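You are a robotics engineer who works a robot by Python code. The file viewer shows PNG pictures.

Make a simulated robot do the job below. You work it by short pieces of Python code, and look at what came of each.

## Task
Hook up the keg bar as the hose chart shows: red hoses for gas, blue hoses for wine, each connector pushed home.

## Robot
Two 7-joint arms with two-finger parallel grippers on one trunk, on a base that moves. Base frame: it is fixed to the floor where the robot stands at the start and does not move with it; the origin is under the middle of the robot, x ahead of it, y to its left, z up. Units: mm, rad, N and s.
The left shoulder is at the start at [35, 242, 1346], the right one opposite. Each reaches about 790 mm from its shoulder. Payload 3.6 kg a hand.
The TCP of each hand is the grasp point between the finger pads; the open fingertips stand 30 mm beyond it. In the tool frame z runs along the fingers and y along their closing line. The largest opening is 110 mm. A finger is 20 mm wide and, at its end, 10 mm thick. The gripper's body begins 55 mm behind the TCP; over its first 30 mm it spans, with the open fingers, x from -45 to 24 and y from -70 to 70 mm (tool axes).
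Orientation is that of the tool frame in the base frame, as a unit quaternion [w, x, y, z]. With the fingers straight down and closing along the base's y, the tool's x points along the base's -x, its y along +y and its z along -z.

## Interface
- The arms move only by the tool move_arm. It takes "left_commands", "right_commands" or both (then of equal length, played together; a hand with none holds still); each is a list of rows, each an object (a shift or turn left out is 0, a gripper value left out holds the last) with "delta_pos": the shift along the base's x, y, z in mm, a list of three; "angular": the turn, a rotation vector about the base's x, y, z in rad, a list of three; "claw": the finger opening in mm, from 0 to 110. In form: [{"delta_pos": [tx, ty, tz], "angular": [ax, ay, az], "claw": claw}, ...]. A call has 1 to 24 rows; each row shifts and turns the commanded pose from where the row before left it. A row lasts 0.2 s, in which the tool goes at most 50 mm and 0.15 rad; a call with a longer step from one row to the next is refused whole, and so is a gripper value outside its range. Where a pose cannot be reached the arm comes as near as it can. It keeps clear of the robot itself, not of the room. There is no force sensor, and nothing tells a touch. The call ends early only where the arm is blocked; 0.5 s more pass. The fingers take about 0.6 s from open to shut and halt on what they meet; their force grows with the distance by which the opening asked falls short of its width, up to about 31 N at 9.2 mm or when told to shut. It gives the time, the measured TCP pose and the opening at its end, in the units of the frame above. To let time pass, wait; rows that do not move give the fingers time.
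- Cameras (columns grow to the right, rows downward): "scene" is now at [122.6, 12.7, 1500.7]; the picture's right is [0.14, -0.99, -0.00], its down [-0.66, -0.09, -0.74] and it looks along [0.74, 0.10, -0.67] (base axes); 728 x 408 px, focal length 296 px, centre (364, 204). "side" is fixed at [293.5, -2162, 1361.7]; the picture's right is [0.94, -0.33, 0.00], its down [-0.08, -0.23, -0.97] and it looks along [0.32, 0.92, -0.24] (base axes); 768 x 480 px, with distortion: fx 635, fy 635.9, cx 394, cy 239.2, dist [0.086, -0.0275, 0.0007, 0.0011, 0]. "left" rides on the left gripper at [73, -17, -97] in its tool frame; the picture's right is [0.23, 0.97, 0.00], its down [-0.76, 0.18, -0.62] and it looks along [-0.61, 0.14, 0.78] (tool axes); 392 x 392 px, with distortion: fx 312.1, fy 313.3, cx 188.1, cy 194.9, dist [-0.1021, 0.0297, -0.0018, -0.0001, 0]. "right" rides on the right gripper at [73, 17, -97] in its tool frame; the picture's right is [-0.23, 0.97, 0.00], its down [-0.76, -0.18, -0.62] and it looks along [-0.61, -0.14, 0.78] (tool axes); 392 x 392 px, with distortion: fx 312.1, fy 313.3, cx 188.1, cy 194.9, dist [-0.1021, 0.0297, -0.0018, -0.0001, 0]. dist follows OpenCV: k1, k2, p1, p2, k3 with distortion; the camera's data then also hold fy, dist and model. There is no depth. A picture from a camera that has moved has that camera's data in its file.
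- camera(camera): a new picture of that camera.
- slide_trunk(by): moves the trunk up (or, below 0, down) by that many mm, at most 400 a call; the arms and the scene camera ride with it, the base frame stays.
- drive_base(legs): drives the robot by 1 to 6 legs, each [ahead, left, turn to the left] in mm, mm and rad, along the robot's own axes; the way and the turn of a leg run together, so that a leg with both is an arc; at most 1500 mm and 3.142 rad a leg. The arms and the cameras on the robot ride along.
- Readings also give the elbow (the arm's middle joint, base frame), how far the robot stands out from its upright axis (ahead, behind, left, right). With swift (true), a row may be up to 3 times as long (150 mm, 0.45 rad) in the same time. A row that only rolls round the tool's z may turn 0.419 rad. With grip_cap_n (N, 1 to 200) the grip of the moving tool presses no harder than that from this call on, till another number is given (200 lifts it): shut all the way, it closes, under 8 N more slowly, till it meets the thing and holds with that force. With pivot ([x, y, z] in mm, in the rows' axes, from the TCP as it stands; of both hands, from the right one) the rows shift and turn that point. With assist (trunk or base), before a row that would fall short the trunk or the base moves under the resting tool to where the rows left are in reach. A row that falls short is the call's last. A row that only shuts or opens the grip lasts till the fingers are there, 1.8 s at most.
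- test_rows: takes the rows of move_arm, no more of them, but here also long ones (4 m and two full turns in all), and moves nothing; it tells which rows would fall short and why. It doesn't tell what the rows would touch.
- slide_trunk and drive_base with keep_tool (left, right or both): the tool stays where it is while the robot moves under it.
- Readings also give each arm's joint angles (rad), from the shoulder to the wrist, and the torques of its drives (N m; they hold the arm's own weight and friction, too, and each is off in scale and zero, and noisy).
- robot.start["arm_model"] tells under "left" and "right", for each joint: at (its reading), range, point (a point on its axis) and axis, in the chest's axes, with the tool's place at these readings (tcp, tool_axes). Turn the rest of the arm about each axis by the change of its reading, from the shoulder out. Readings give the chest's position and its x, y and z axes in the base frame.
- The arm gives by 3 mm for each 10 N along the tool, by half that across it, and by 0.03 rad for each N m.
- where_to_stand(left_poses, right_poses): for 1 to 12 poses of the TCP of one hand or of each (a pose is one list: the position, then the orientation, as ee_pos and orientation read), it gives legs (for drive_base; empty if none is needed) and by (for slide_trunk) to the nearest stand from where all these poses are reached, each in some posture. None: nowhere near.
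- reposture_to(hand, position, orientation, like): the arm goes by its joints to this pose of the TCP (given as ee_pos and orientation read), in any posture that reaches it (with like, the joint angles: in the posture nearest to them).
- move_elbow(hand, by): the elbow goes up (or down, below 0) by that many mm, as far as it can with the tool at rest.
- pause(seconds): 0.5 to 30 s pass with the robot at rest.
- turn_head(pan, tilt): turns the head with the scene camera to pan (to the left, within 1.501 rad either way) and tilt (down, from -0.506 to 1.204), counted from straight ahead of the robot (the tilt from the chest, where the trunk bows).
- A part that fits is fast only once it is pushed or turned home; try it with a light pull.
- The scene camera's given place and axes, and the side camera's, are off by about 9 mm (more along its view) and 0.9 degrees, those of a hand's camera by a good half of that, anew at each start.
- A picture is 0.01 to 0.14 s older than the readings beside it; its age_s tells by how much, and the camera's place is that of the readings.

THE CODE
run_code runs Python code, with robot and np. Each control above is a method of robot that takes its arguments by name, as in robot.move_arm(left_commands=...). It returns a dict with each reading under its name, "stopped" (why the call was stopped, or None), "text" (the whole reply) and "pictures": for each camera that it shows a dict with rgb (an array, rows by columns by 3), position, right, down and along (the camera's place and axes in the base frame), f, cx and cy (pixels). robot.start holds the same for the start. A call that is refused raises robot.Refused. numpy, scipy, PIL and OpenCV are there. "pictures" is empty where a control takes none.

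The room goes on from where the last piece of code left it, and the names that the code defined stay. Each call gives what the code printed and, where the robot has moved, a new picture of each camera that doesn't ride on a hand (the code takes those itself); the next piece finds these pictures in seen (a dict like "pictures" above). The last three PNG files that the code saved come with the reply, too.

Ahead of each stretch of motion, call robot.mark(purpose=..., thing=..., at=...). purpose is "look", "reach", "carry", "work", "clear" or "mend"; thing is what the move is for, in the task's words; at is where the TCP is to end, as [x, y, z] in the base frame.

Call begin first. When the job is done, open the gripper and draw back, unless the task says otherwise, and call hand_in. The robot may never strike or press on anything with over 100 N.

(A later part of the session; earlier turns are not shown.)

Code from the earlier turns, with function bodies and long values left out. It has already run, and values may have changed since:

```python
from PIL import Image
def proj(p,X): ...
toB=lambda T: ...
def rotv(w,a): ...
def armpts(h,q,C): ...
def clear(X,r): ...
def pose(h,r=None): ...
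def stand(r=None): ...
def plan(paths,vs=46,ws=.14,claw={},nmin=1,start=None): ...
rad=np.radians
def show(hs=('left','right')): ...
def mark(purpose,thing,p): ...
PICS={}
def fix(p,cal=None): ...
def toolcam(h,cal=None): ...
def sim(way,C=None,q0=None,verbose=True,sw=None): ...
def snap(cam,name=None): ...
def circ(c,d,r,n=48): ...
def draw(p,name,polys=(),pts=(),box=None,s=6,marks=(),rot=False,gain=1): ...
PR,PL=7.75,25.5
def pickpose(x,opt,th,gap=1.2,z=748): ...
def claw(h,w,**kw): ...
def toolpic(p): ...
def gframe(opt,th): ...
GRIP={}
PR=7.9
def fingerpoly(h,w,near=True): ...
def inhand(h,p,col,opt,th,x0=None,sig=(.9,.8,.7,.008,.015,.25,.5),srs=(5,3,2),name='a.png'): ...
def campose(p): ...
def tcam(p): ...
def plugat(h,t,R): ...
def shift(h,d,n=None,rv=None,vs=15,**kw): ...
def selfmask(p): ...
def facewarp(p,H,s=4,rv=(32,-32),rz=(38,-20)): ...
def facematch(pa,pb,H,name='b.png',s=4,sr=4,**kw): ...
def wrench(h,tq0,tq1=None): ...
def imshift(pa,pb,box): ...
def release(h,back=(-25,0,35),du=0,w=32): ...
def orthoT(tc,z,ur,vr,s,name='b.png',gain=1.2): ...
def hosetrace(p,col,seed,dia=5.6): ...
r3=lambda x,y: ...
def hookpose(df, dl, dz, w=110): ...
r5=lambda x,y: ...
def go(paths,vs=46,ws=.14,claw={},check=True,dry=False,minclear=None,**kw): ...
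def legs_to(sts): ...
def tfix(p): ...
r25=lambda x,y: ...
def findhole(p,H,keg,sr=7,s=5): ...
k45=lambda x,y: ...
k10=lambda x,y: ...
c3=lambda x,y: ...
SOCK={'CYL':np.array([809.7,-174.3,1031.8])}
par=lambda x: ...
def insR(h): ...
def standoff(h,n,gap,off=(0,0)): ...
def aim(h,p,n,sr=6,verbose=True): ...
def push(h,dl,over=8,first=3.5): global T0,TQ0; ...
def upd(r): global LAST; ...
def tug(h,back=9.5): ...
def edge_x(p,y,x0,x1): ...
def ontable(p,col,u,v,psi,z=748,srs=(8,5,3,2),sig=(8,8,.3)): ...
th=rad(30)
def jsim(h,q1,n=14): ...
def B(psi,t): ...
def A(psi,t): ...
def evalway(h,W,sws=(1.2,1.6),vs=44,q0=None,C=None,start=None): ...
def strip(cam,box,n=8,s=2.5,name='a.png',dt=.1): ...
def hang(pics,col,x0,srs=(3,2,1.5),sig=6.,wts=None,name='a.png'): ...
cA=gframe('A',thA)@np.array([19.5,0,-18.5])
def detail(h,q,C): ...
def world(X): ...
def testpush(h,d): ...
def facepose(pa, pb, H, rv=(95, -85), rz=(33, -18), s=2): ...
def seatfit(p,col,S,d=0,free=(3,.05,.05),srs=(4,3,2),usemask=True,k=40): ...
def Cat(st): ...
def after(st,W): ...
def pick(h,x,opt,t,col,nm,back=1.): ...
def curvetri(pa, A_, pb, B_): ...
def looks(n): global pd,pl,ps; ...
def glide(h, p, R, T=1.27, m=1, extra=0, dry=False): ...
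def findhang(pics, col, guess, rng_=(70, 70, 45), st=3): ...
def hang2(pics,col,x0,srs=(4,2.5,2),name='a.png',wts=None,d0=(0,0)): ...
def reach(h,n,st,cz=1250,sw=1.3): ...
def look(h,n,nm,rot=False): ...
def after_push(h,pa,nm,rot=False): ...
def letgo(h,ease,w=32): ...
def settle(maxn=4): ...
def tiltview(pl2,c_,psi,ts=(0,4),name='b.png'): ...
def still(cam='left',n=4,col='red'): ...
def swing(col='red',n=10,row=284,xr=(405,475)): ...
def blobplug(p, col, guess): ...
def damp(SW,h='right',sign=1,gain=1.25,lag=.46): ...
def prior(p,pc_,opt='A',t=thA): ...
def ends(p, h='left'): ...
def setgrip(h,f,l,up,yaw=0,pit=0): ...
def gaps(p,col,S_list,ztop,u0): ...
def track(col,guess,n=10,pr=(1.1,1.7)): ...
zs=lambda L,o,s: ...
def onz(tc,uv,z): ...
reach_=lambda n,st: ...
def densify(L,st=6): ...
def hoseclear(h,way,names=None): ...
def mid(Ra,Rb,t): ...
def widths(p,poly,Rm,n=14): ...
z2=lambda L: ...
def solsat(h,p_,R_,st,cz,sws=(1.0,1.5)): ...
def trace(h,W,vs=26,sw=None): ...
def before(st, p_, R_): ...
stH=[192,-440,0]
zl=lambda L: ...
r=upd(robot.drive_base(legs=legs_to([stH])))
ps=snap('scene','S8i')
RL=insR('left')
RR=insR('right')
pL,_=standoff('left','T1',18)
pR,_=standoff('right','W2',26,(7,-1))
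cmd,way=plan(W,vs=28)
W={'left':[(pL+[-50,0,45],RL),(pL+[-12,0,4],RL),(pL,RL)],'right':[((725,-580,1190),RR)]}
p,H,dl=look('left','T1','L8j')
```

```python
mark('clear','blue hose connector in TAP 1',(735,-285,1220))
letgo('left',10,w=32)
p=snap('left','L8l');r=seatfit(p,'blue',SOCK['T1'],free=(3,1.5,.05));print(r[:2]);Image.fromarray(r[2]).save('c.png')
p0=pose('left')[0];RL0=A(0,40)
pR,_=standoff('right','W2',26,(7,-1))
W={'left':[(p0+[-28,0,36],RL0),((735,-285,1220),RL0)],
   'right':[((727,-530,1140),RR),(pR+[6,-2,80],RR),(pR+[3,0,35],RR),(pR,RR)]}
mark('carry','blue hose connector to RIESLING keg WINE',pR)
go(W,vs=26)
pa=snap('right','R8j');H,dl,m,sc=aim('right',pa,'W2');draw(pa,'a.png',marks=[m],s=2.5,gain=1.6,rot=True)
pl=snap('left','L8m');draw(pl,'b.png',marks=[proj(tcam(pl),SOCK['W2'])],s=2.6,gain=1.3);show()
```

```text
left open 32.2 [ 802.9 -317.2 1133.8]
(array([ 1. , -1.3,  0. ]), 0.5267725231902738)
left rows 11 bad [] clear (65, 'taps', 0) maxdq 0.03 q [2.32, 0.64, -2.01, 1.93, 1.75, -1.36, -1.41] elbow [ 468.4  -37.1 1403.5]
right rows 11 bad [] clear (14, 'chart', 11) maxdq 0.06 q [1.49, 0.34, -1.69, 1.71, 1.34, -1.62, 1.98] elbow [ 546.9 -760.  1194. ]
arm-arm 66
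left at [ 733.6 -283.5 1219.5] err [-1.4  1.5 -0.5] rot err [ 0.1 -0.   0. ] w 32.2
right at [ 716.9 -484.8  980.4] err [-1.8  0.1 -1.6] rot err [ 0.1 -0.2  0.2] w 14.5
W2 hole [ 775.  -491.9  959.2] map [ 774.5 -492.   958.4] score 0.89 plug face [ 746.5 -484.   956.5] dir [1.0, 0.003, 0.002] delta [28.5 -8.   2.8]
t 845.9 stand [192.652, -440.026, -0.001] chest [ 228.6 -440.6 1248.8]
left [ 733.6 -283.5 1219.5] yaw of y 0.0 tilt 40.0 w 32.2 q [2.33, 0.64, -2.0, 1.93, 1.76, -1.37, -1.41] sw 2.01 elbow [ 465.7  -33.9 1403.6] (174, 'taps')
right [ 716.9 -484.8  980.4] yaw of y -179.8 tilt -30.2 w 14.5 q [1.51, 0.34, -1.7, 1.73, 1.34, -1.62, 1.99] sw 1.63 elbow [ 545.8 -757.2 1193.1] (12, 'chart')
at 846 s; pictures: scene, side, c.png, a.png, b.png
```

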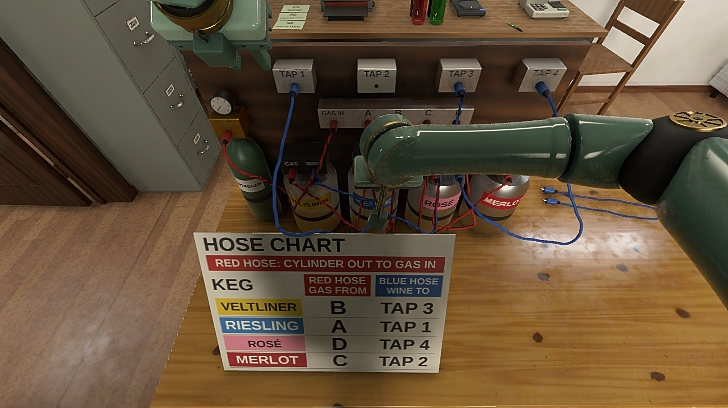

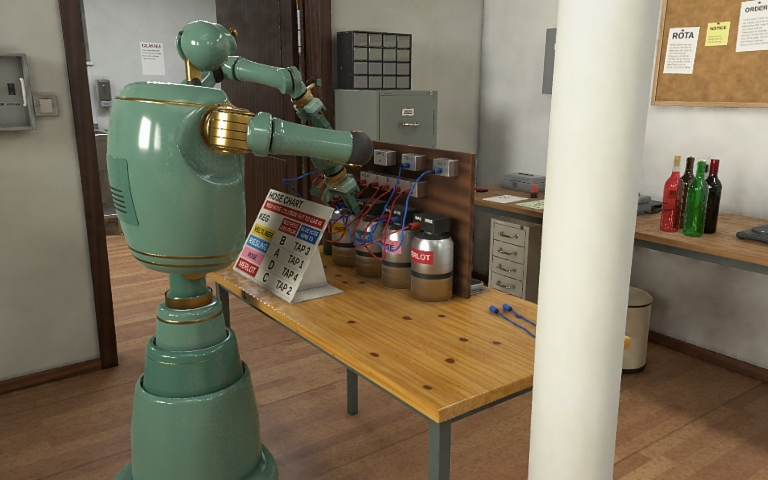

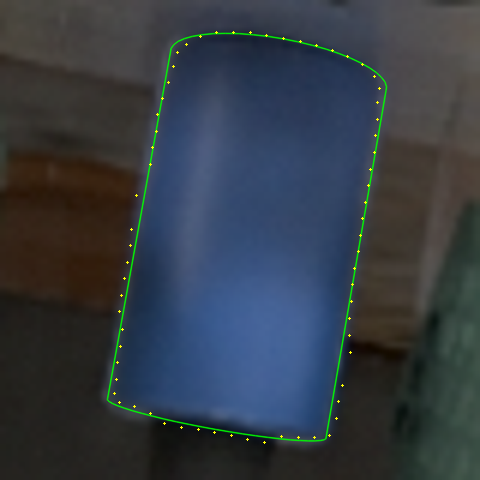

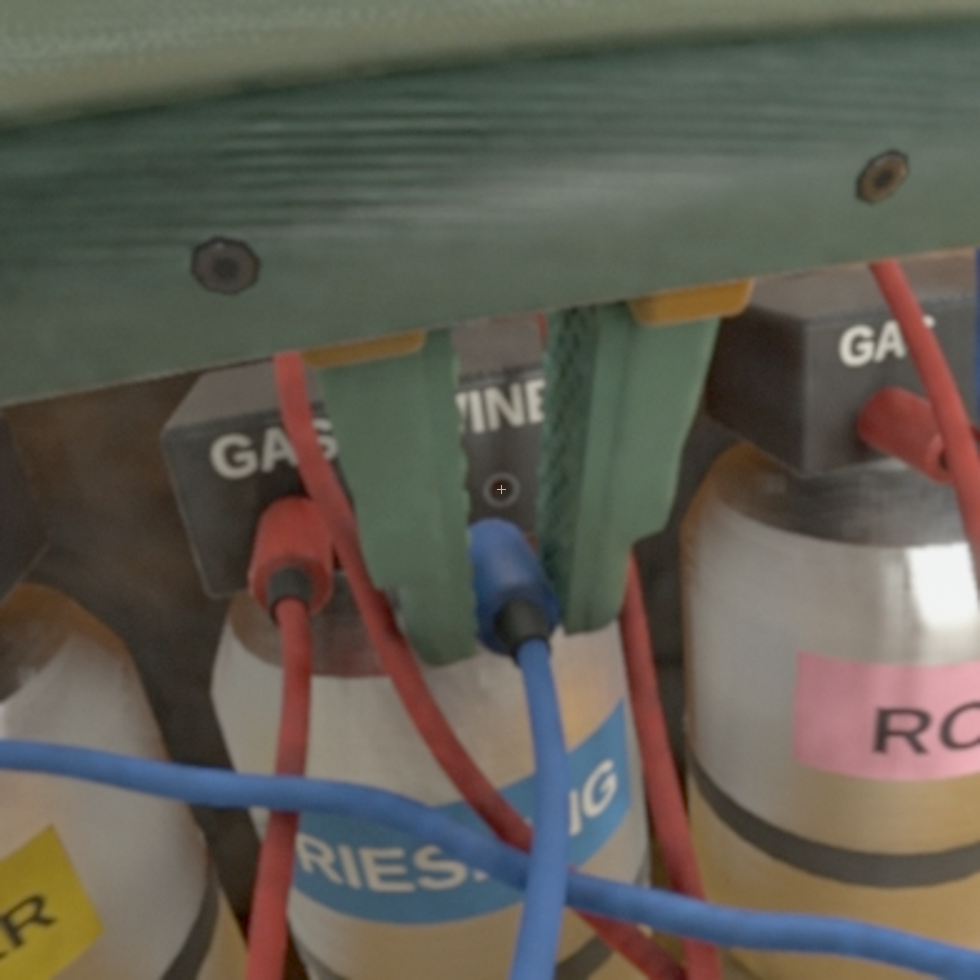

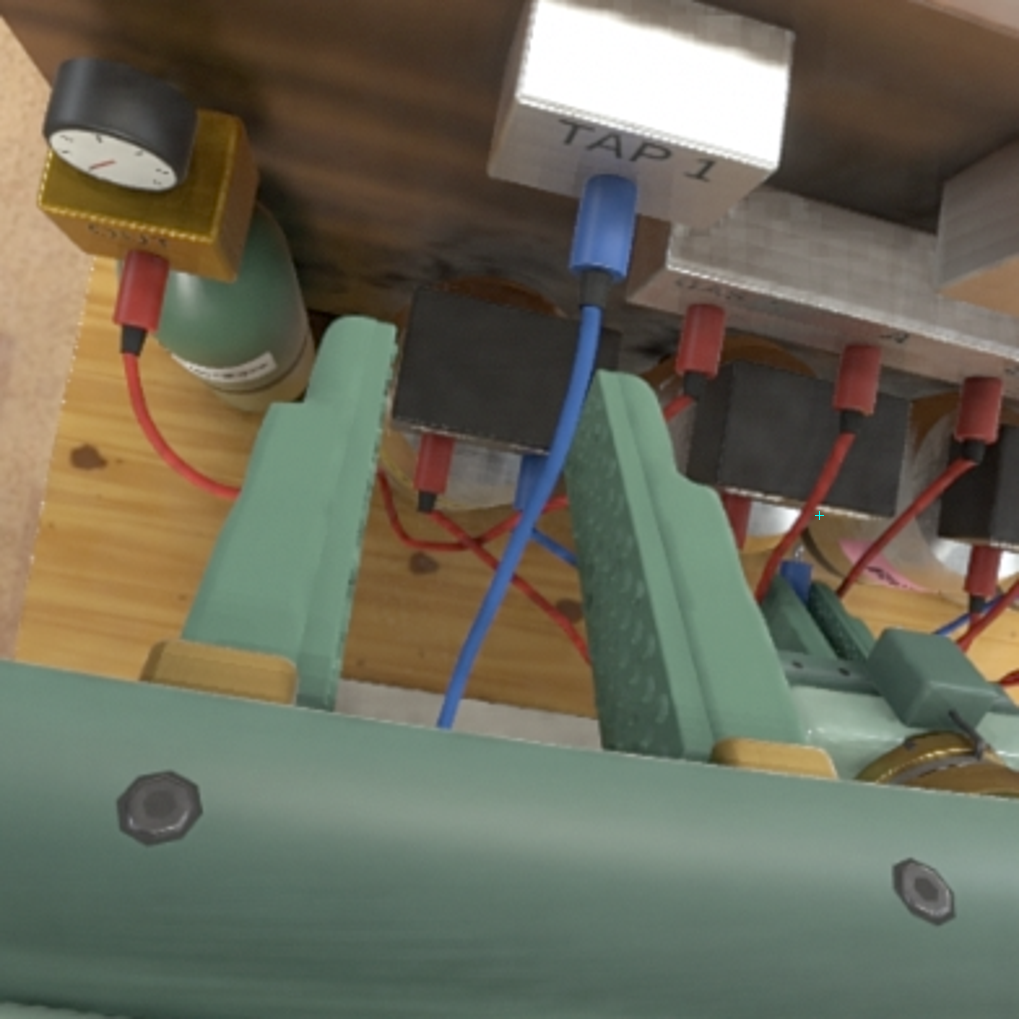

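```python
inhand('right',pa,'blue','B',th,x0=[17.1,0,-24.6],name='c.png');xg=GRIP['right']['x'].copy()
setgrip('right',(xg[0]+17.1)/2,-.25,(xg[2]-24.6)/2,0,0)
H,dl,m,sc=aim('right',pa,'W2')
mark('work','blue hose connector into RIESLING keg WINE',pose('right')[0]+dl)
upd(robot.move_arm(right_commands=[{'delta_pos':toB([3,dl[1]-.3,dl[2]-.3]).tolist()},{'delta_pos':toB([dl[0]-18,0,0]).tolist()}]))
pb=snap('right','R8k');dd,cc=facematch(pa,pb,H);f,d=plugat('right',*campose(pb));print('match',dd,cc,'face',f,d,'delta',H+dd-f);testpush('right',25)
draw(pb,'a.png',marks=[proj(tcam(pb),H+dd)],s=2.5,gain=1.6,rot=True);
```

```text
right in hand f,l,up [ 18.1  -0.2 -23.5] prior [ 17.1   0.  -24.6] yaw,pitch [-0.   0.1] R,L [ 7.8 25.5] res 0.33 35
W2 hole [ 775.  -491.9  959.2] map [ 774.5 -492.   958.4] score 0.89 plug face [ 747.  -484.1  957. ] dir [1.0, 0.003, 0.002] delta [28.  -7.8  2.2]
match [ 0.  -1.3 -0.7] 0.9327376975705284 face [ 760.  -493.5  957.3] [1. 0. 0.] delta [15.   0.3  1.2]
every row is in reach
at 847 s; pictures: scene, side, c.png, b.png, a.png
```

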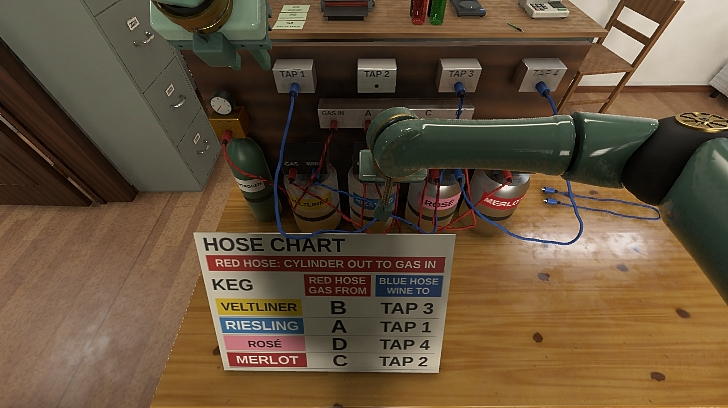

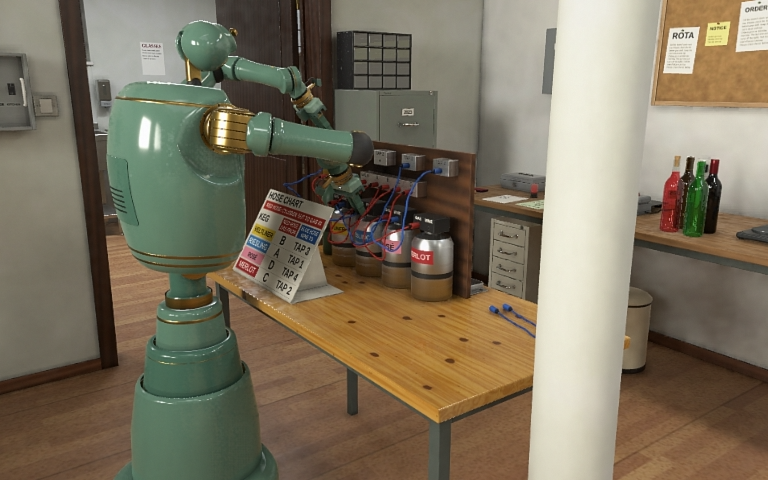

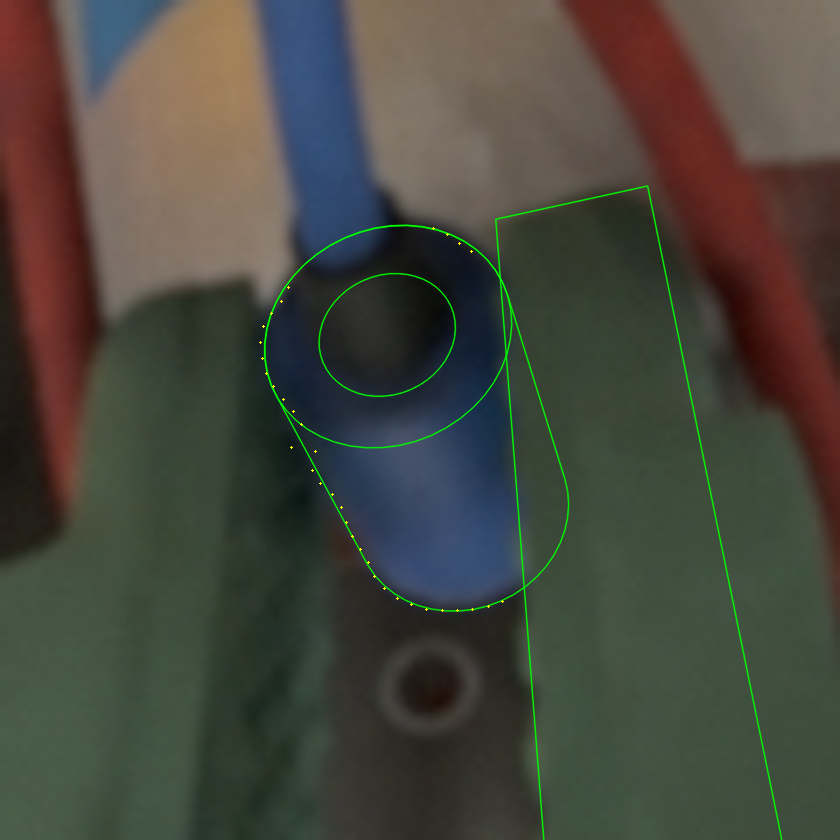

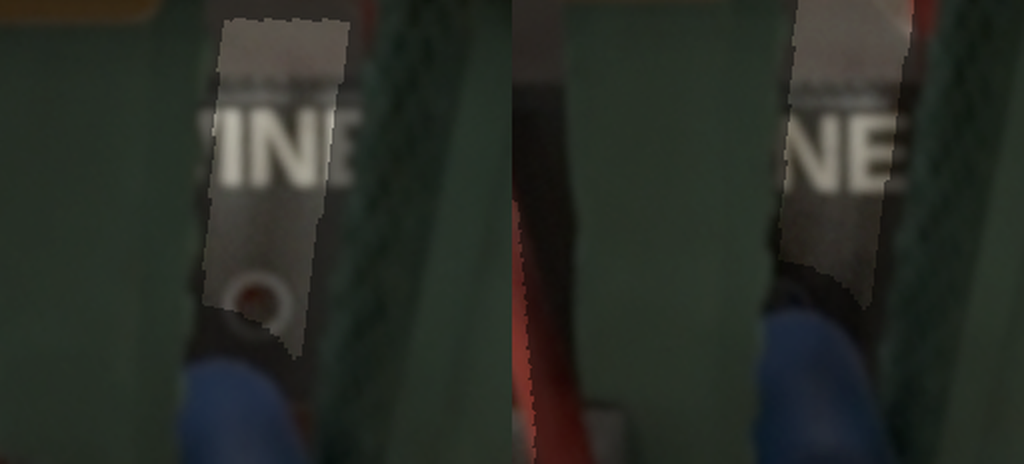

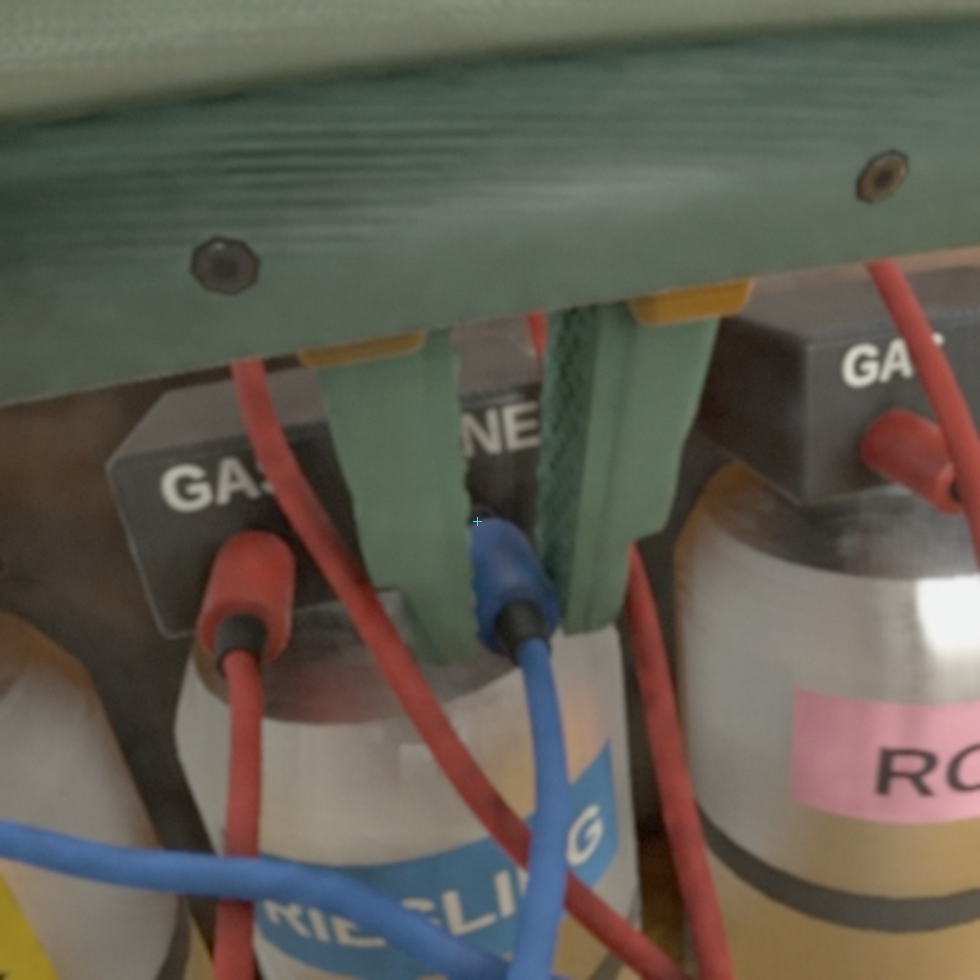

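```python
c2=proj(toolcam('right'),GRIP['right']['c']).astype(int);bx=(c2[0]-32,c2[1]-48,c2[0]+32,c2[1]+40)
q=toolpic(pb);tcq=fix(q);c,d=GRIP['right']['c'],GRIP['right']['d'];ov=[proj(tcq,circ(c-d*PL/2,d,PR)),proj(tcq,circ(c+d*PL/2,d,PR)),proj(tcq,circ(c-d*(PL/2+10),d,3.4))]
Image.fromarray(np.hstack([draw(PICS[k],None,ov,box=bx,s=8,gain=1.7) for k in('R8d','R8i','R8k')])).save('a.png');print(GRIP['right']['x'])
```

```text
[ 17.6  -0.2 -24.1   0.    0.    7.8  25.5]
at 847 s; pictures: a.png
```

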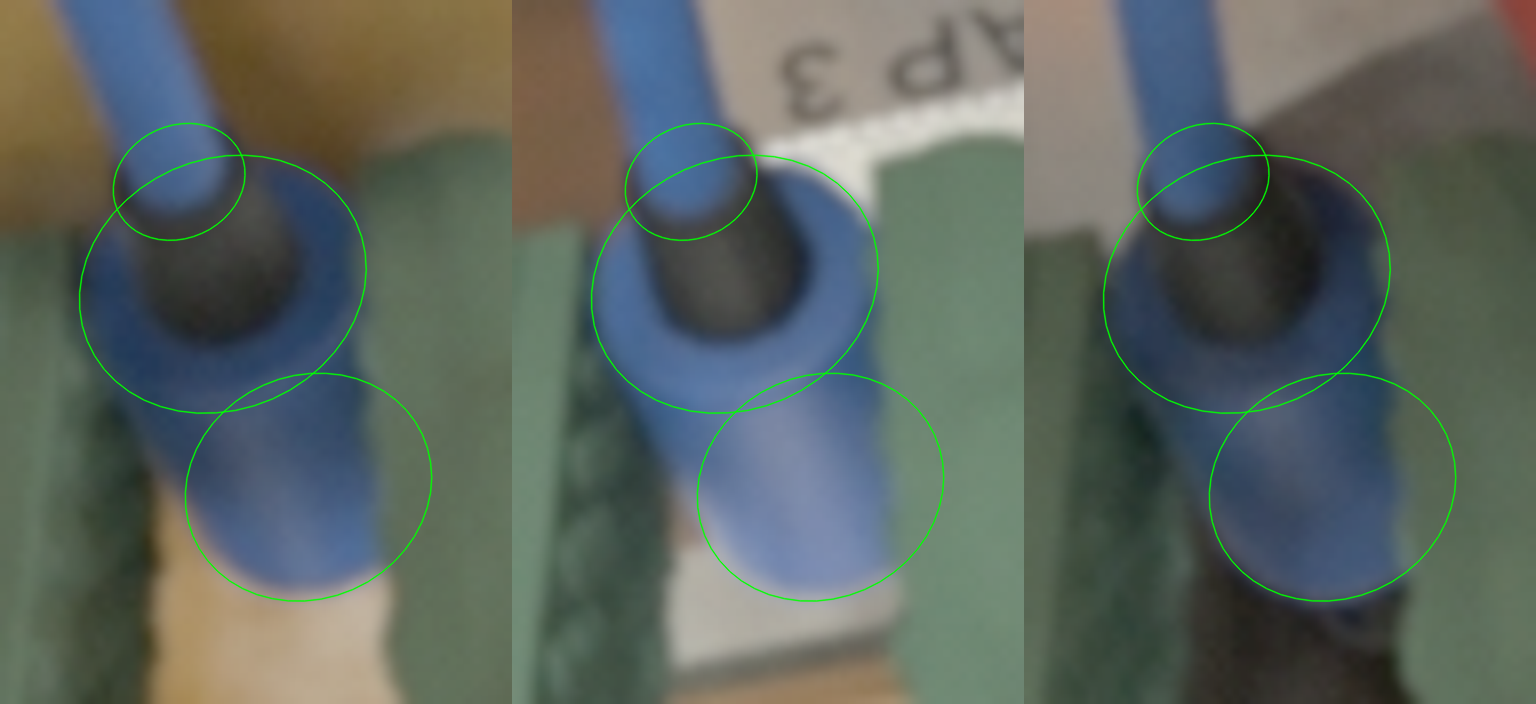

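```python
dl=H+dd-f;setgrip('right',17.4,-.25,-24.4,0,0)
push('right',[dl[0]+.4,dl[1],dl[2]+.1],over=9.5,first=3.2)
pc_=after_push('right',pb,'R8l',rot=True);show()
pl=snap('left','L8n');m=proj(tcam(pl),SOCK['W2']);draw(pl,'b.png',box=(m[0]-60,m[1]-45,m[0]+60,m[1]+65),s=8,gain=1.3);
```

```text
right asked 24.9 moved [13.6  1.6  1.1] force [20.6  4.3 -0. ] w 14.5
face [ 773.4 -493.1  958. ] plug shift in grip [-0.39, -0.65, 0.84]
t 848.4 stand [192.306, -440.126, -0.001] chest [ 224.6 -441.5 1249.4]
left [ 728.5 -283.2 1222.8] yaw of y -0.1 tilt 40.3 w 32.2 q [2.33, 0.64, -2.0, 1.93, 1.76, -1.38, -1.41] sw 2.02 elbow [ 465.7  -33.9 1403.6] (179, 'taps')
right [ 743.8 -493.1  982.5] yaw of y -179.9 tilt -28.9 w 14.5 q [1.5, 0.33, -1.67, 1.6, 1.37, -1.56, 1.84] sw 1.61 elbow [ 550.5 -754.6 1196.5] (35, 'chart')
at 848 s; pictures: scene, side, a.png, b.png
```

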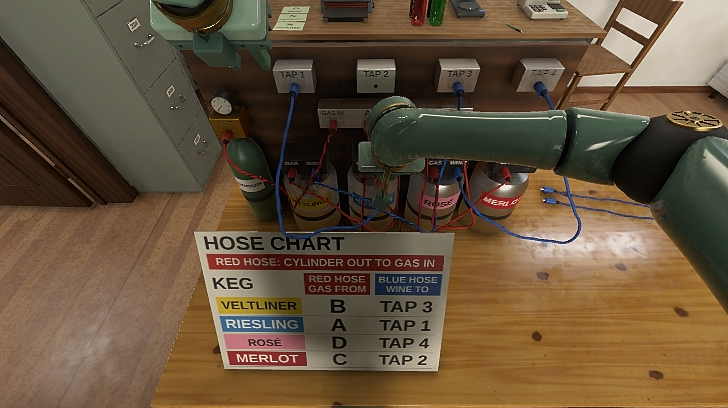

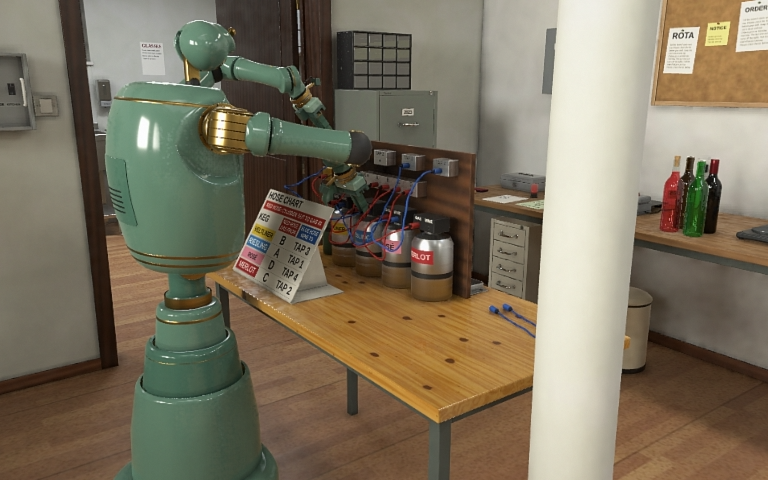

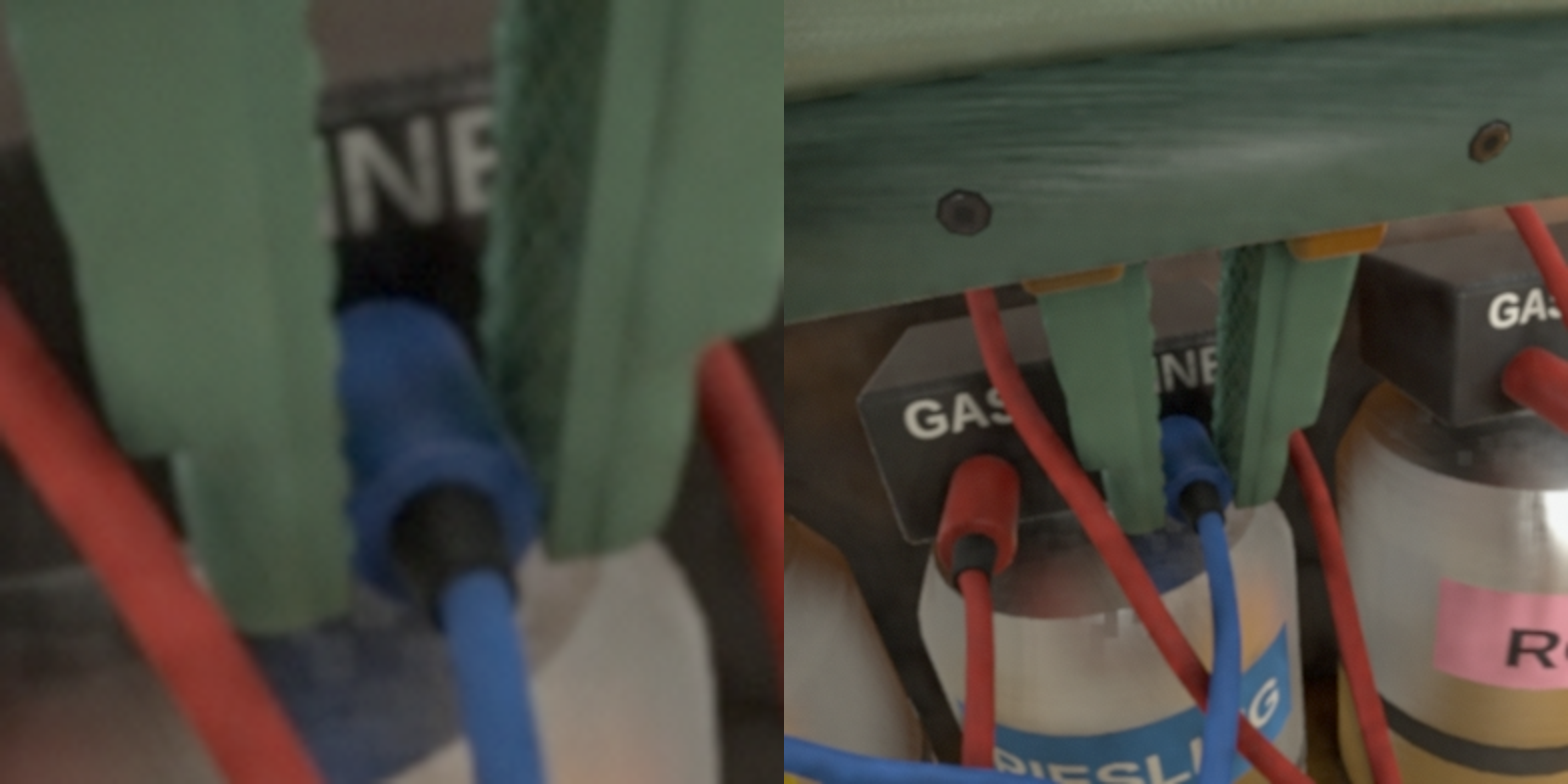

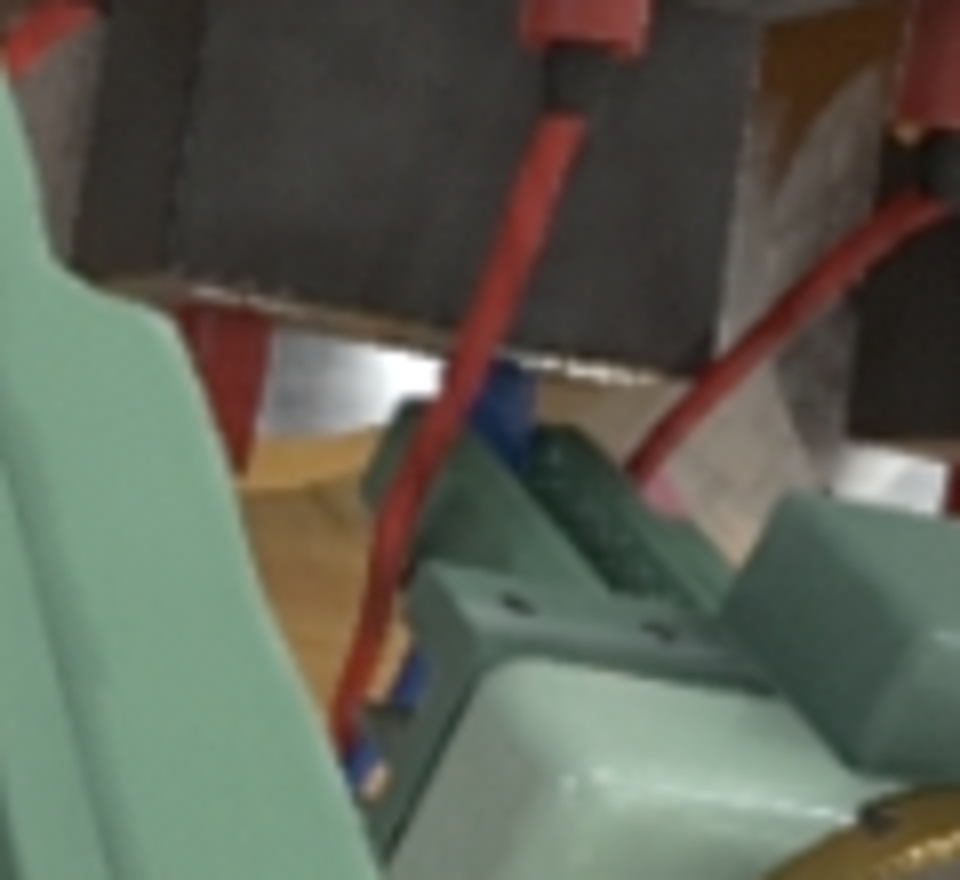

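```python
mark('clear','blue hose connector in RIESLING keg WINE',(700,-600,1190))
letgo('right',10,w=27)
pr=snap('right','R8m');r=seatfit(pr,'blue',SOCK['W2'],free=(3,1,1));r0=seatfit(pr,'red',SOCK['G2'],free=(3,1,1));print(r[:2],r0[:2])
p0=pose('right')[0];RB=B(0,30)
go({'right':[(p0+[-14,2,34],RB),(p0+[-25,-10,110],RB),((700,-620,1195),B(14,30))]},vs=40)
pl=snap('left','L8o');m=proj(tcam(pl),SOCK['W2']);draw(pl,'b.png',box=(m[0]-60,m[1]-45,m[0]+70,m[1]+65),s=8,gain=1.3)
rs=[seatfit(pl,c_,SOCK[n],free=(3,2,.05),srs=(3,2,1.5),k=20) for n,c_ in[('G1','red'),('W1','blue'),('W2','blue'),('G3','red')]];print([r[:2] for r in rs]);Image.fromarray(np.hstack([r[2] for r in rs])).save('a.png')
```

```text
right open 26.4 [ 745.2 -492.1  983.9]
(array([-0.2, -0.6,  1.5]), 0.683602706426945) (array([-0.2,  0.6,  0.3]), 0.596228973780157)
right rows 8 bad [] clear (34, 'chart', 0) maxdq 0.15 q [1.97, 0.83, -1.57, 1.98, 1.93, -1.65, 1.43] elbow [ 470.  -893.6 1315.2]
arm-arm 107
right at [ 702.  -619.4 1194.8] err [ 2.   0.6 -0.2] rot err [ 0.1  0.1 -0.2] w 26.4
[(array([ 0.4, -0.2, -0. ]), 0.28929348485567974), (array([ 0.5, -1.4,  0. ]), 0.23086506321808464), (array([ 0.2,  0.1, -0. ]), 0.1477204852681569), (array([ 0.6,  1.9, -0. ]), 0.38668777880395666)]
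at 852 s; pictures: scene, side, b.png, a.png
```

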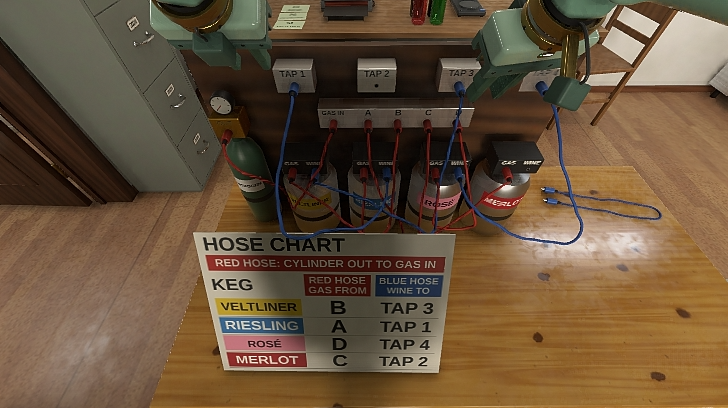

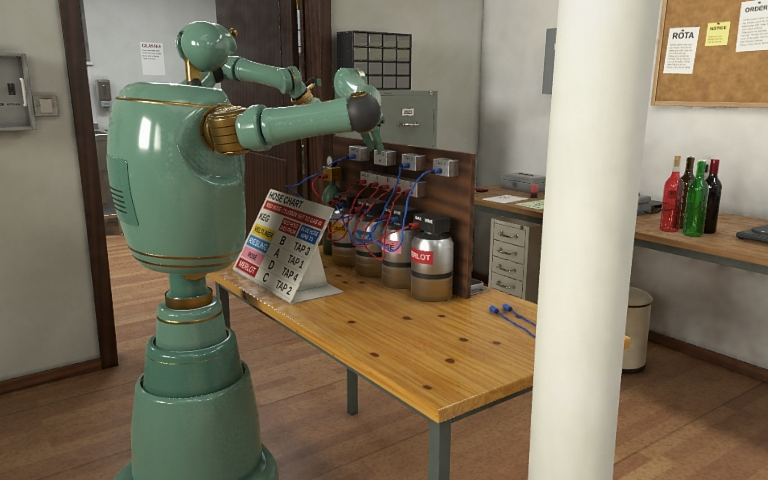

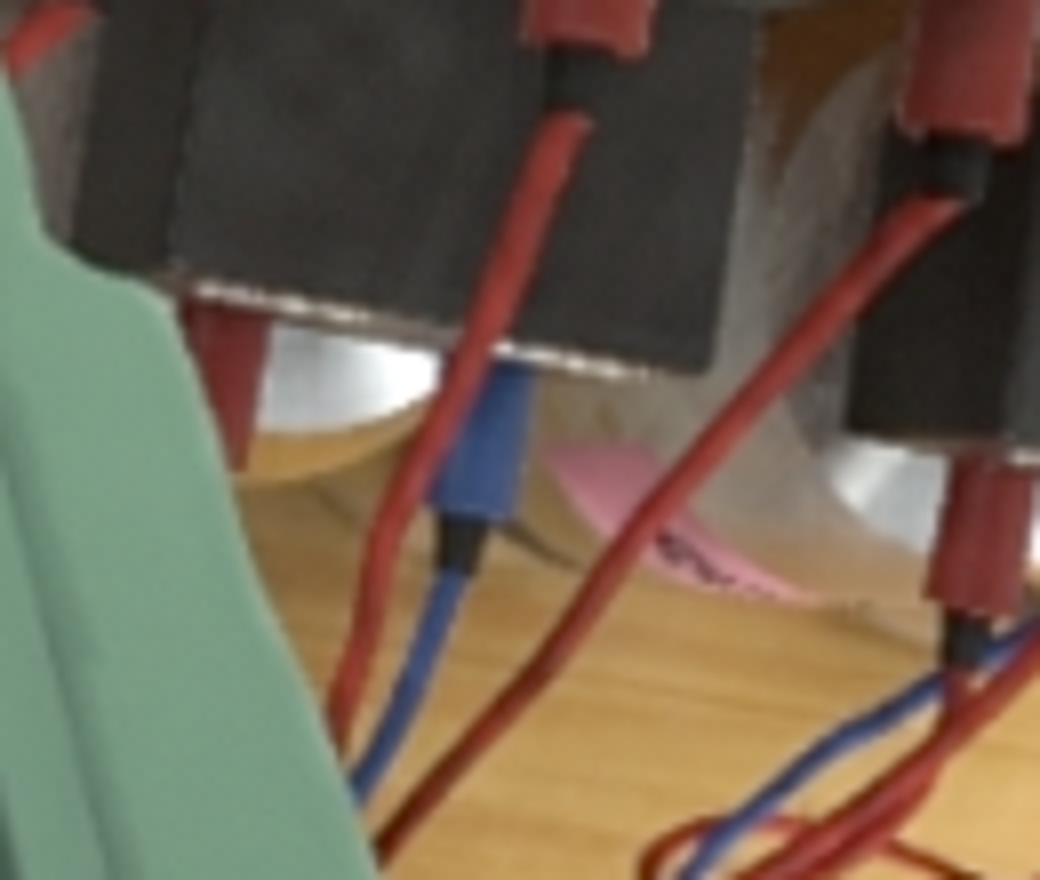

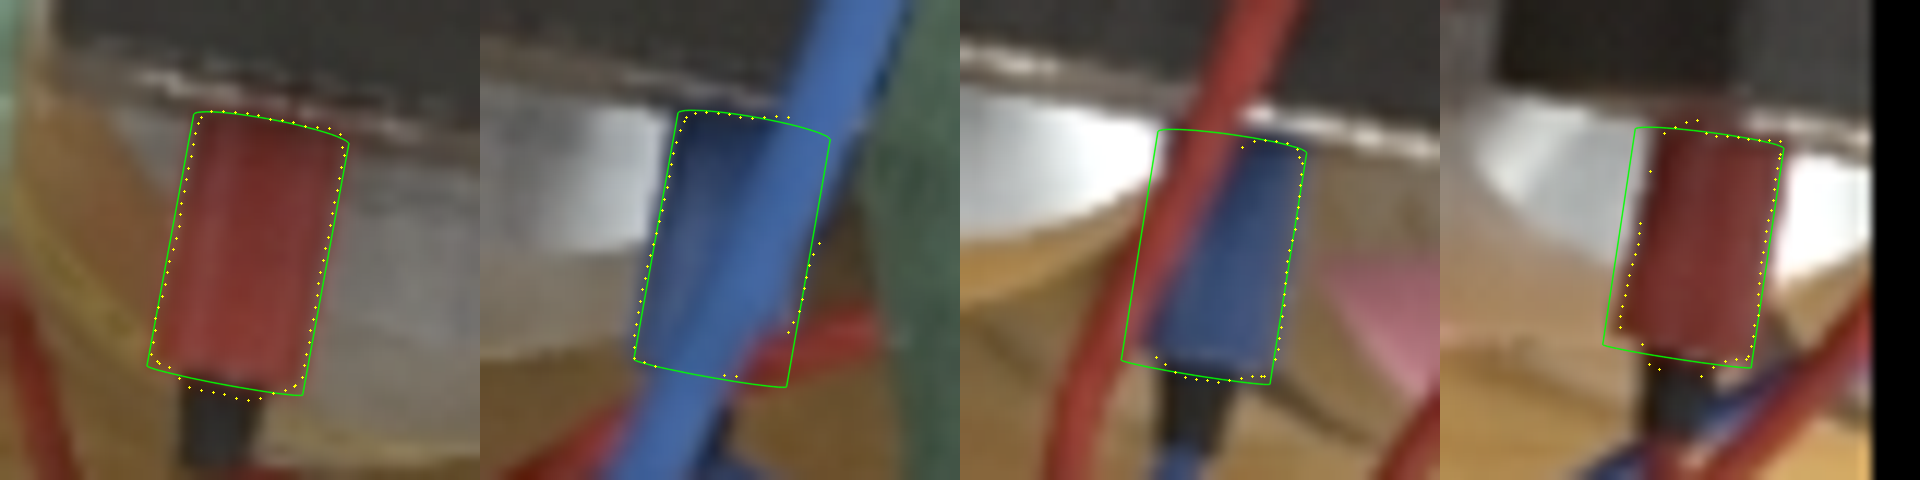

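```python
def moved(st,p_,R_):
    s0=stand();Q=rotv([0,0,1],st[2]-s0[2]);return Q@(np.array(p_,float)-[s0[0],s0[1],0])+[st[0],st[1],0],Q@R_
xb=np.array([861.5,-978.9,rad(78.5)]);pg,Rg=pickpose(xb,'B',th);hv=pg-Rg[:,2]*22+[0,0,24]
for st in([200,-800,.45],[200,-830,.45],[200,-830,.52]):
    C=Cat(st);S0={h:moved(st,*pose(h)) for h in('left','right')};print(st,S0['left'][0],S0['right'][0])
    RW=B(-50,42);pw=np.array([535,-860,1005.])
    W={'right':[((790,-900,1090),B(58,30)),(hv+[-8,-4,70],Rg),(hv,Rg),(pg,Rg)],'left':[((570,-600,1180),mid(S0['left'][1],RW,.35)),((540,-770,1090),mid(S0['left'][1],RW,.75)),(pw,RW)]}
    cmd,way=plan(W,start=S0);res=sim(way,C,sw={'left':1.7,'right':1.5});print(hoseclear('right',way['right'])['W3T4'],hoseclear('left',way['left'])['W3T4'])
    S1={h:W[h][-1] for h in W};Rh=B(-52,52);tg=np.array([615,-990,874])-Rh@cA
    cmd,way=plan({'right':[((830,-1020,900),B(72,26)),((740,-1020,1130),B(62,32)),((670,-985,1320),B(55,48)),((640,-965,1455),B(50,60))]},start=S1);res2=sim(way,C,q0=res,sw={'right':1.5})
    cmd,way=plan({'left':[(tg,Rh)]},start=S1);sim(way,C,q0={**res,**res2},sw={'left':1.5})
```

```text
[200, -800, 0.45] [ 618.  -422.3 1219. ] [ 736.6 -739.4 1194.8]
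right rows 17 bad [] clear (62, 'table', 17) maxdq 0.21 q [0.81, 0.85, -1.07, 0.74, 2.23, -1.06, -1.17] elbow [  593.1 -1121.8  1083.9]
left rows 17 bad [] clear (140, 'gusset', 12) maxdq 0.38 q [1.55, -0.09, -1.82, 1.97, 1.04, -1.09, 1.32] elbow [ 445.9 -478.4 1200.1]
arm-arm 144
(97, 4, [710.0, -817.0, 1193.0], np.float64(10.0)) (115, 17, [560.0, -796.0, 1063.0], np.float64(10.0))
right rows 17 bad [] clear (62, 'table', 0) maxdq 0.93 q [-0.48, 1.72, 1.79, 2.03, 2.56, -1.87, 1.02] elbow [  519.8 -1253.7  1311. ]
arm-arm 144
left rows 5 bad [] clear (105, 'gusset', 4) maxdq 0.26 q [0.99, -0.38, -1.77, 1.21, 0.66, -0.71, 0.81] elbow [ 400.8 -595.2 1065.4]
arm-arm 166
[200, -830, 0.45] [ 618.  -452.3 1219. ] [ 736.6 -769.4 1194.8]
right rows 17 bad [] clear (62, 'table', 17) maxdq 0.19 q [0.84, 0.83, -1.11, 0.79, 2.18, -1.01, -1.1] elbow [  597.  -1143.6  1083.4]
left rows 17 bad [] clear (140, 'gusset', 12) maxdq 0.38 q [1.55, 0.01, -1.82, 2.03, 1.03, -1.07, 1.28] elbow [ 436.4 -478.9 1200.7]
arm-arm 167
(102, 4, [713.0, -836.0, 1188.0], np.float64(10.0)) (115, 17, [560.0, -796.0, 1063.0], np.float64(10.0))
right rows 17 bad [] clear (38, 'pillar', 13) maxdq 1.09 q [0.79, 2.3, 0.07, 2.06, 2.81, -1.04, 0.29] elbow [  355.6 -1281.3  1424.8]
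arm-arm 167
left rows 5 bad [] clear (105, 'gusset', 4) maxdq 0.2 q [1.16, -0.32, -1.92, 1.32, 0.62, -0.64, 1.05] elbow [ 422.7 -595.5 1097.1]
arm-arm 190
[200, -830, 0.52] [ 590.6 -424.  1219. ] [ 731.1 -732.  1194.8]
right rows 17 bad [] clear (62, 'table', 17) maxdq 0.29 q [0.7, 0.93, -0.97, 0.89, 2.14, -0.99, -1.07] elbow [  599.5 -1152.3  1083.9]
left rows 17 bad [] clear (141, 'gusset', 12) maxdq 0.38 q [1.55, -0.05, -1.82, 1.98, 1.06, -1.03, 1.21] elbow [ 418.6 -480.5 1200.4]
arm-arm 162
(98, 5, [716.0, -844.0, 1177.0], np.float64(10.0)) (115, 17, [560.0, -796.0, 1063.0], np.float64(10.0))
right rows 17 bad [] clear (43, 'pillar', 13) maxdq 1.75 q [0.92, 2.35, -0.04, 2.08, 2.84, -1.08, 0.29] elbow [  357.5 -1276.3  1414.8]
arm-arm 162
left rows 5 bad [] clear (110, 'gusset', 4) maxdq 0.2 q [1.12, -0.38, -1.9, 1.26, 0.69, -0.61, 0.89] elbow [ 402.6 -601.  1091. ]
arm-arm 177
at 852 s; pictures: none, as the robot has not moved
```

```python
stA=[200,-810,.45];stB=[190,-735,0]
def xf(sa,sb,p_,R_):
    Q=rotv([0,0,1],sb[2]-sa[2]);return Q@(np.array(p_,float)-[sa[0],sa[1],0])+[sb[0],sb[1],0],Q@R_
RW=B(-52,42);pw=np.array([545,-860,1010.]);pwA,RWA=xf(stB,stA,pw,RW);print(pwA)
CA,CB=Cat(stA),Cat(stB);S0={h:moved(stA,*pose(h)) for h in('left','right')}
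Wp={'right':[((790,-900,1090),B(58,30)),(hv+[-8,-4,70],Rg),(hv,Rg),(pg,Rg)],'left':[((590,-550,1190),mid(S0['left'][1],RWA,.35)),((570,-690,1110),mid(S0['left'][1],RWA,.75)),(pwA,RWA)]}
cmd,way=plan(Wp,start=S0);res=sim(way,CA,sw={'left':1.7,'right':1.5});print(hoseclear('left',way['left'])['W3T4'])
S1={h:Wp[h][-1] for h in Wp};half=((765,-1010,1050),B(55,28))
cmd,way=plan({'right':[(pg+[-3,-6,45],Rg),half]},start=S1);res.update(sim(way,CA,q0=res,sw={'right':1.5}))
for t in(.33,.66,1):
    st=np.array(stA)+(np.array(stB)-stA)*t;r_=sim({'right':[half,half]},Cat(st),q0=res,sw={'right':1.5});res.update(r_);print('  left loop',hoseclear('left',[xf(stA,st,pwA,RWA)])['W3T4'][0],clear(*armpts('left',res['left'],Cat(st))[:2]))
S2={'right':(np.array(half[0],float),half[1]),'left':(pw,RW)}
cmd,way=plan({'right':[((700,-1030,1200),B(28,36)),((665,-1020,1330),B(8,48)),((645,-995,1455),B(0,60))]},start=S2);res.update(sim(way,CB,q0=res,sw={'right':1.5}))
Rh=B(-50,52);cmd,way=plan({'left':[(np.array([612,-1000,874])-Rh@cA,Rh)]},start=S2);sim(way,CB,q0=res,sw={'left':1.5})
```

```text
[ 574.  -768.1 1010. ]
right rows 19 bad [] clear (62, 'table', 19) maxdq 0.17 q [0.82, 0.84, -1.08, 0.76, 2.21, -1.04, -1.15] elbow [  594.2 -1129.4  1083.8]
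left rows 19 bad [] clear (100, 'chart', 18) maxdq 0.38 q [1.56, 0.11, -1.81, 2.07, 1.01, -1.33, 1.69] elbow [ 424.2 -429.8 1204.7]
arm-arm 204
(130, 19, [569.0, -738.0, 1082.0], np.float64(10.0))
right rows 8 bad [] clear (56, 'pillar', 8) maxdq 0.56 q [-0.71, 1.5, 0.75, 2.03, 1.9, -1.25, 0.22] elbow [  502.9 -1281.   1227.4]
arm-arm 212
right rows 1 bad [] clear (76, 'pillar', 0) maxdq 2.03 q [1.32, 1.39, -1.27, 1.88, 1.95, -1.26, 0.15] elbow [  489.1 -1265.5  1224.9]
arm-arm 220
  left loop 117 (125, 'chart')
right rows 1 bad [] clear (104, 'pillar', 0) maxdq 0.22 q [1.49, 1.17, -1.43, 1.71, 2.0, -1.28, 0.05] elbow [  472.6 -1243.   1222.9]
arm-arm 213
  left loop 106 (120, 'gusset')
right rows 1 bad [] clear (141, 'pillar', 0) maxdq 0.24 q [1.54, 0.93, -1.47, 1.49, 2.07, -1.32, -0.08] elbow [  454.1 -1211.4  1221.5]
arm-arm 202
  left loop 106 (120, 'gusset')
right rows 11 bad [] clear (138, 'pillar', 1) maxdq 0.2 q [2.58, 0.97, -1.57, 1.95, 2.03, -1.81, 1.56] elbow [  368.7 -1218.7  1404.2]
arm-arm 200
left rows 5 bad [] clear (53, 'gusset', 3) maxdq 0.21 q [1.18, -0.24, -1.87, 1.31, 0.49, -0.94, 1.53] elbow [ 504.7 -595.1 1098.3]
arm-arm 219
at 852 s; pictures: none, as the robot has not moved
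```

```python
cmd,way=plan(Wp,start=S0);res0=sim(way,CA,sw={'left':1.7,'right':1.5},verbose=False)
for half in[((785,-955,930),B(65,28)),((775,-950,900),B(62,30))]:
  for sw in(1.2,1.6):
    res=dict(res0);print(half[0],sw)
    cmd,way=plan({'right':[(pg+[-8,0,45],Rg),half]},start=S1);res.update(sim(way,CA,q0=res,sw={'right':sw}))
    res.update(sim({'right':[half,half]},CB,q0=res,sw={'right':sw}))
print(hoseclear('right',[half])['W3T4'])
```

```text
(785, -955, 930) 1.2
right rows 5 bad [] clear (62, 'table', 0) maxdq 0.37 q [0.31, 1.09, -0.32, 1.8, 1.65, -1.35, 0.01] elbow [  527.7 -1224.4  1101.8]
arm-arm 209
right rows 1 bad [] clear (113, 'board', 0) maxdq 0.81 q [1.12, 0.64, -1.08, 1.22, 1.83, -1.38, -0.34] elbow [  479.5 -1144.   1117.7]
arm-arm 183
(785, -955, 930) 1.6
right rows 5 bad [] clear (62, 'table', 0) maxdq 0.31 q [0.87, 1.33, -1.11, 1.8, 1.71, -0.96, -0.03] elbow [  556.8 -1237.   1181.7]
arm-arm 213
right rows 1 bad [] clear (113, 'board', 0) maxdq 0.63 q [1.39, 0.69, -1.58, 1.22, 2.06, -1.09, -0.44] elbow [  494.5 -1155.2  1173.2]
arm-arm 197
(775, -950, 900) 1.2
right rows 5 bad [] clear (62, 'table', 0) maxdq 0.37 q [0.21, 1.05, -0.3, 1.81, 1.53, -1.23, 0.02] elbow [  513.4 -1224.3  1086. ]
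arm-arm 209
right rows 1 bad [] clear (117, 'keg', 0) maxdq 0.82 q [1.03, 0.65, -1.06, 1.26, 1.75, -1.26, -0.33] elbow [  466.3 -1147.2  1099.7]
arm-arm 184
(775, -950, 900) 1.6
right rows 5 bad [] clear (62, 'table', 0) maxdq 0.35 q [0.69, 1.29, -1.0, 1.81, 1.56, -0.86, 0.03] elbow [  549.7 -1237.3  1163.4]
arm-arm 213
right rows 1 bad [] clear (116, 'keg', 0) maxdq 0.63 q [1.31, 0.71, -1.57, 1.26, 1.97, -0.97, -0.42] elbow [  485.8 -1159.1  1155.8]
arm-arm 196
(112, 0, [712.0, -940.0, 963.0], np.float64(10.0))
at 852 s; pictures: none, as the robot has not moved
```

```python
mark('reach','last blue hose connector',pg)
r=upd(robot.drive_base(legs=legs_to([stA])));print(r['stopped']);show()
ps=snap('scene','S9');pd=snap('side','D9')
x,o,E,e=ontable(ps,'blue',*xb,srs=(2,1.5));print(x[:2],np.degrees(x[2]),e)
pg,Rg=pickpose(xb,'B',th);hv=pg-Rg[:,2]*22+[0,0,24];pwA,RWA=xf(stB,stand(),pw,RW);Rl0=pose('left')[1]
Wp={'right':[((790,-900,1090),B(58,30)),(hv+[-8,-4,70],Rg),(hv,Rg)],'left':[((590,-550,1190),mid(Rl0,RWA,.35)),((570,-690,1110),mid(Rl0,RWA,.75)),(pwA,RWA)]}
go(Wp,dry=True);go({'right':Wp['right']+[(pg,Rg)]},dry=True)
```

```text
None
t 855.2 stand [204.725, -811.052, 0.451] chest [ 234.3 -796.9 1247.9]
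left [ 619.9 -435.3 1220.3] yaw of y 26.0 tilt 40.0 w 32.2 q [2.34, 0.64, -2.0, 1.93, 1.77, -1.38, -1.41] sw 2.02 elbow [ 269.3 -326.8 1399.7] (233, 'chart')
right [ 737.  -751.9 1194.8] yaw of y -139.8 tilt -29.9 w 26.4 q [1.86, 0.82, -1.43, 1.97, 1.93, -1.76, 1.46] sw 1.52 elbow [  651.4 -1093.6  1293.3] (121, 'taps')
[ 861.5 -978.8] 77.42067892791403 0.1774257607840859
right rows 19 bad [] clear (69, 'board', 6) maxdq 0.16 q [0.81, 0.98, -1.05, 0.98, 2.16, -1.06, -1.0] elbow [  587.6 -1166.9  1107.9]
left rows 19 bad [] clear (100, 'chart', 18) maxdq 0.23 q [1.81, 0.02, -2.0, 2.05, 0.96, -1.11, 1.86] elbow [ 435.5 -453.7 1276.9]
arm-arm 203
right rows 13 bad [] clear (62, 'table', 13) maxdq 0.25 q [0.83, 0.85, -1.1, 0.76, 2.22, -1.03, -1.15] elbow [  595.5 -1130.6  1085.6]
arm-arm 204
at 855 s; pictures: scene, side
```

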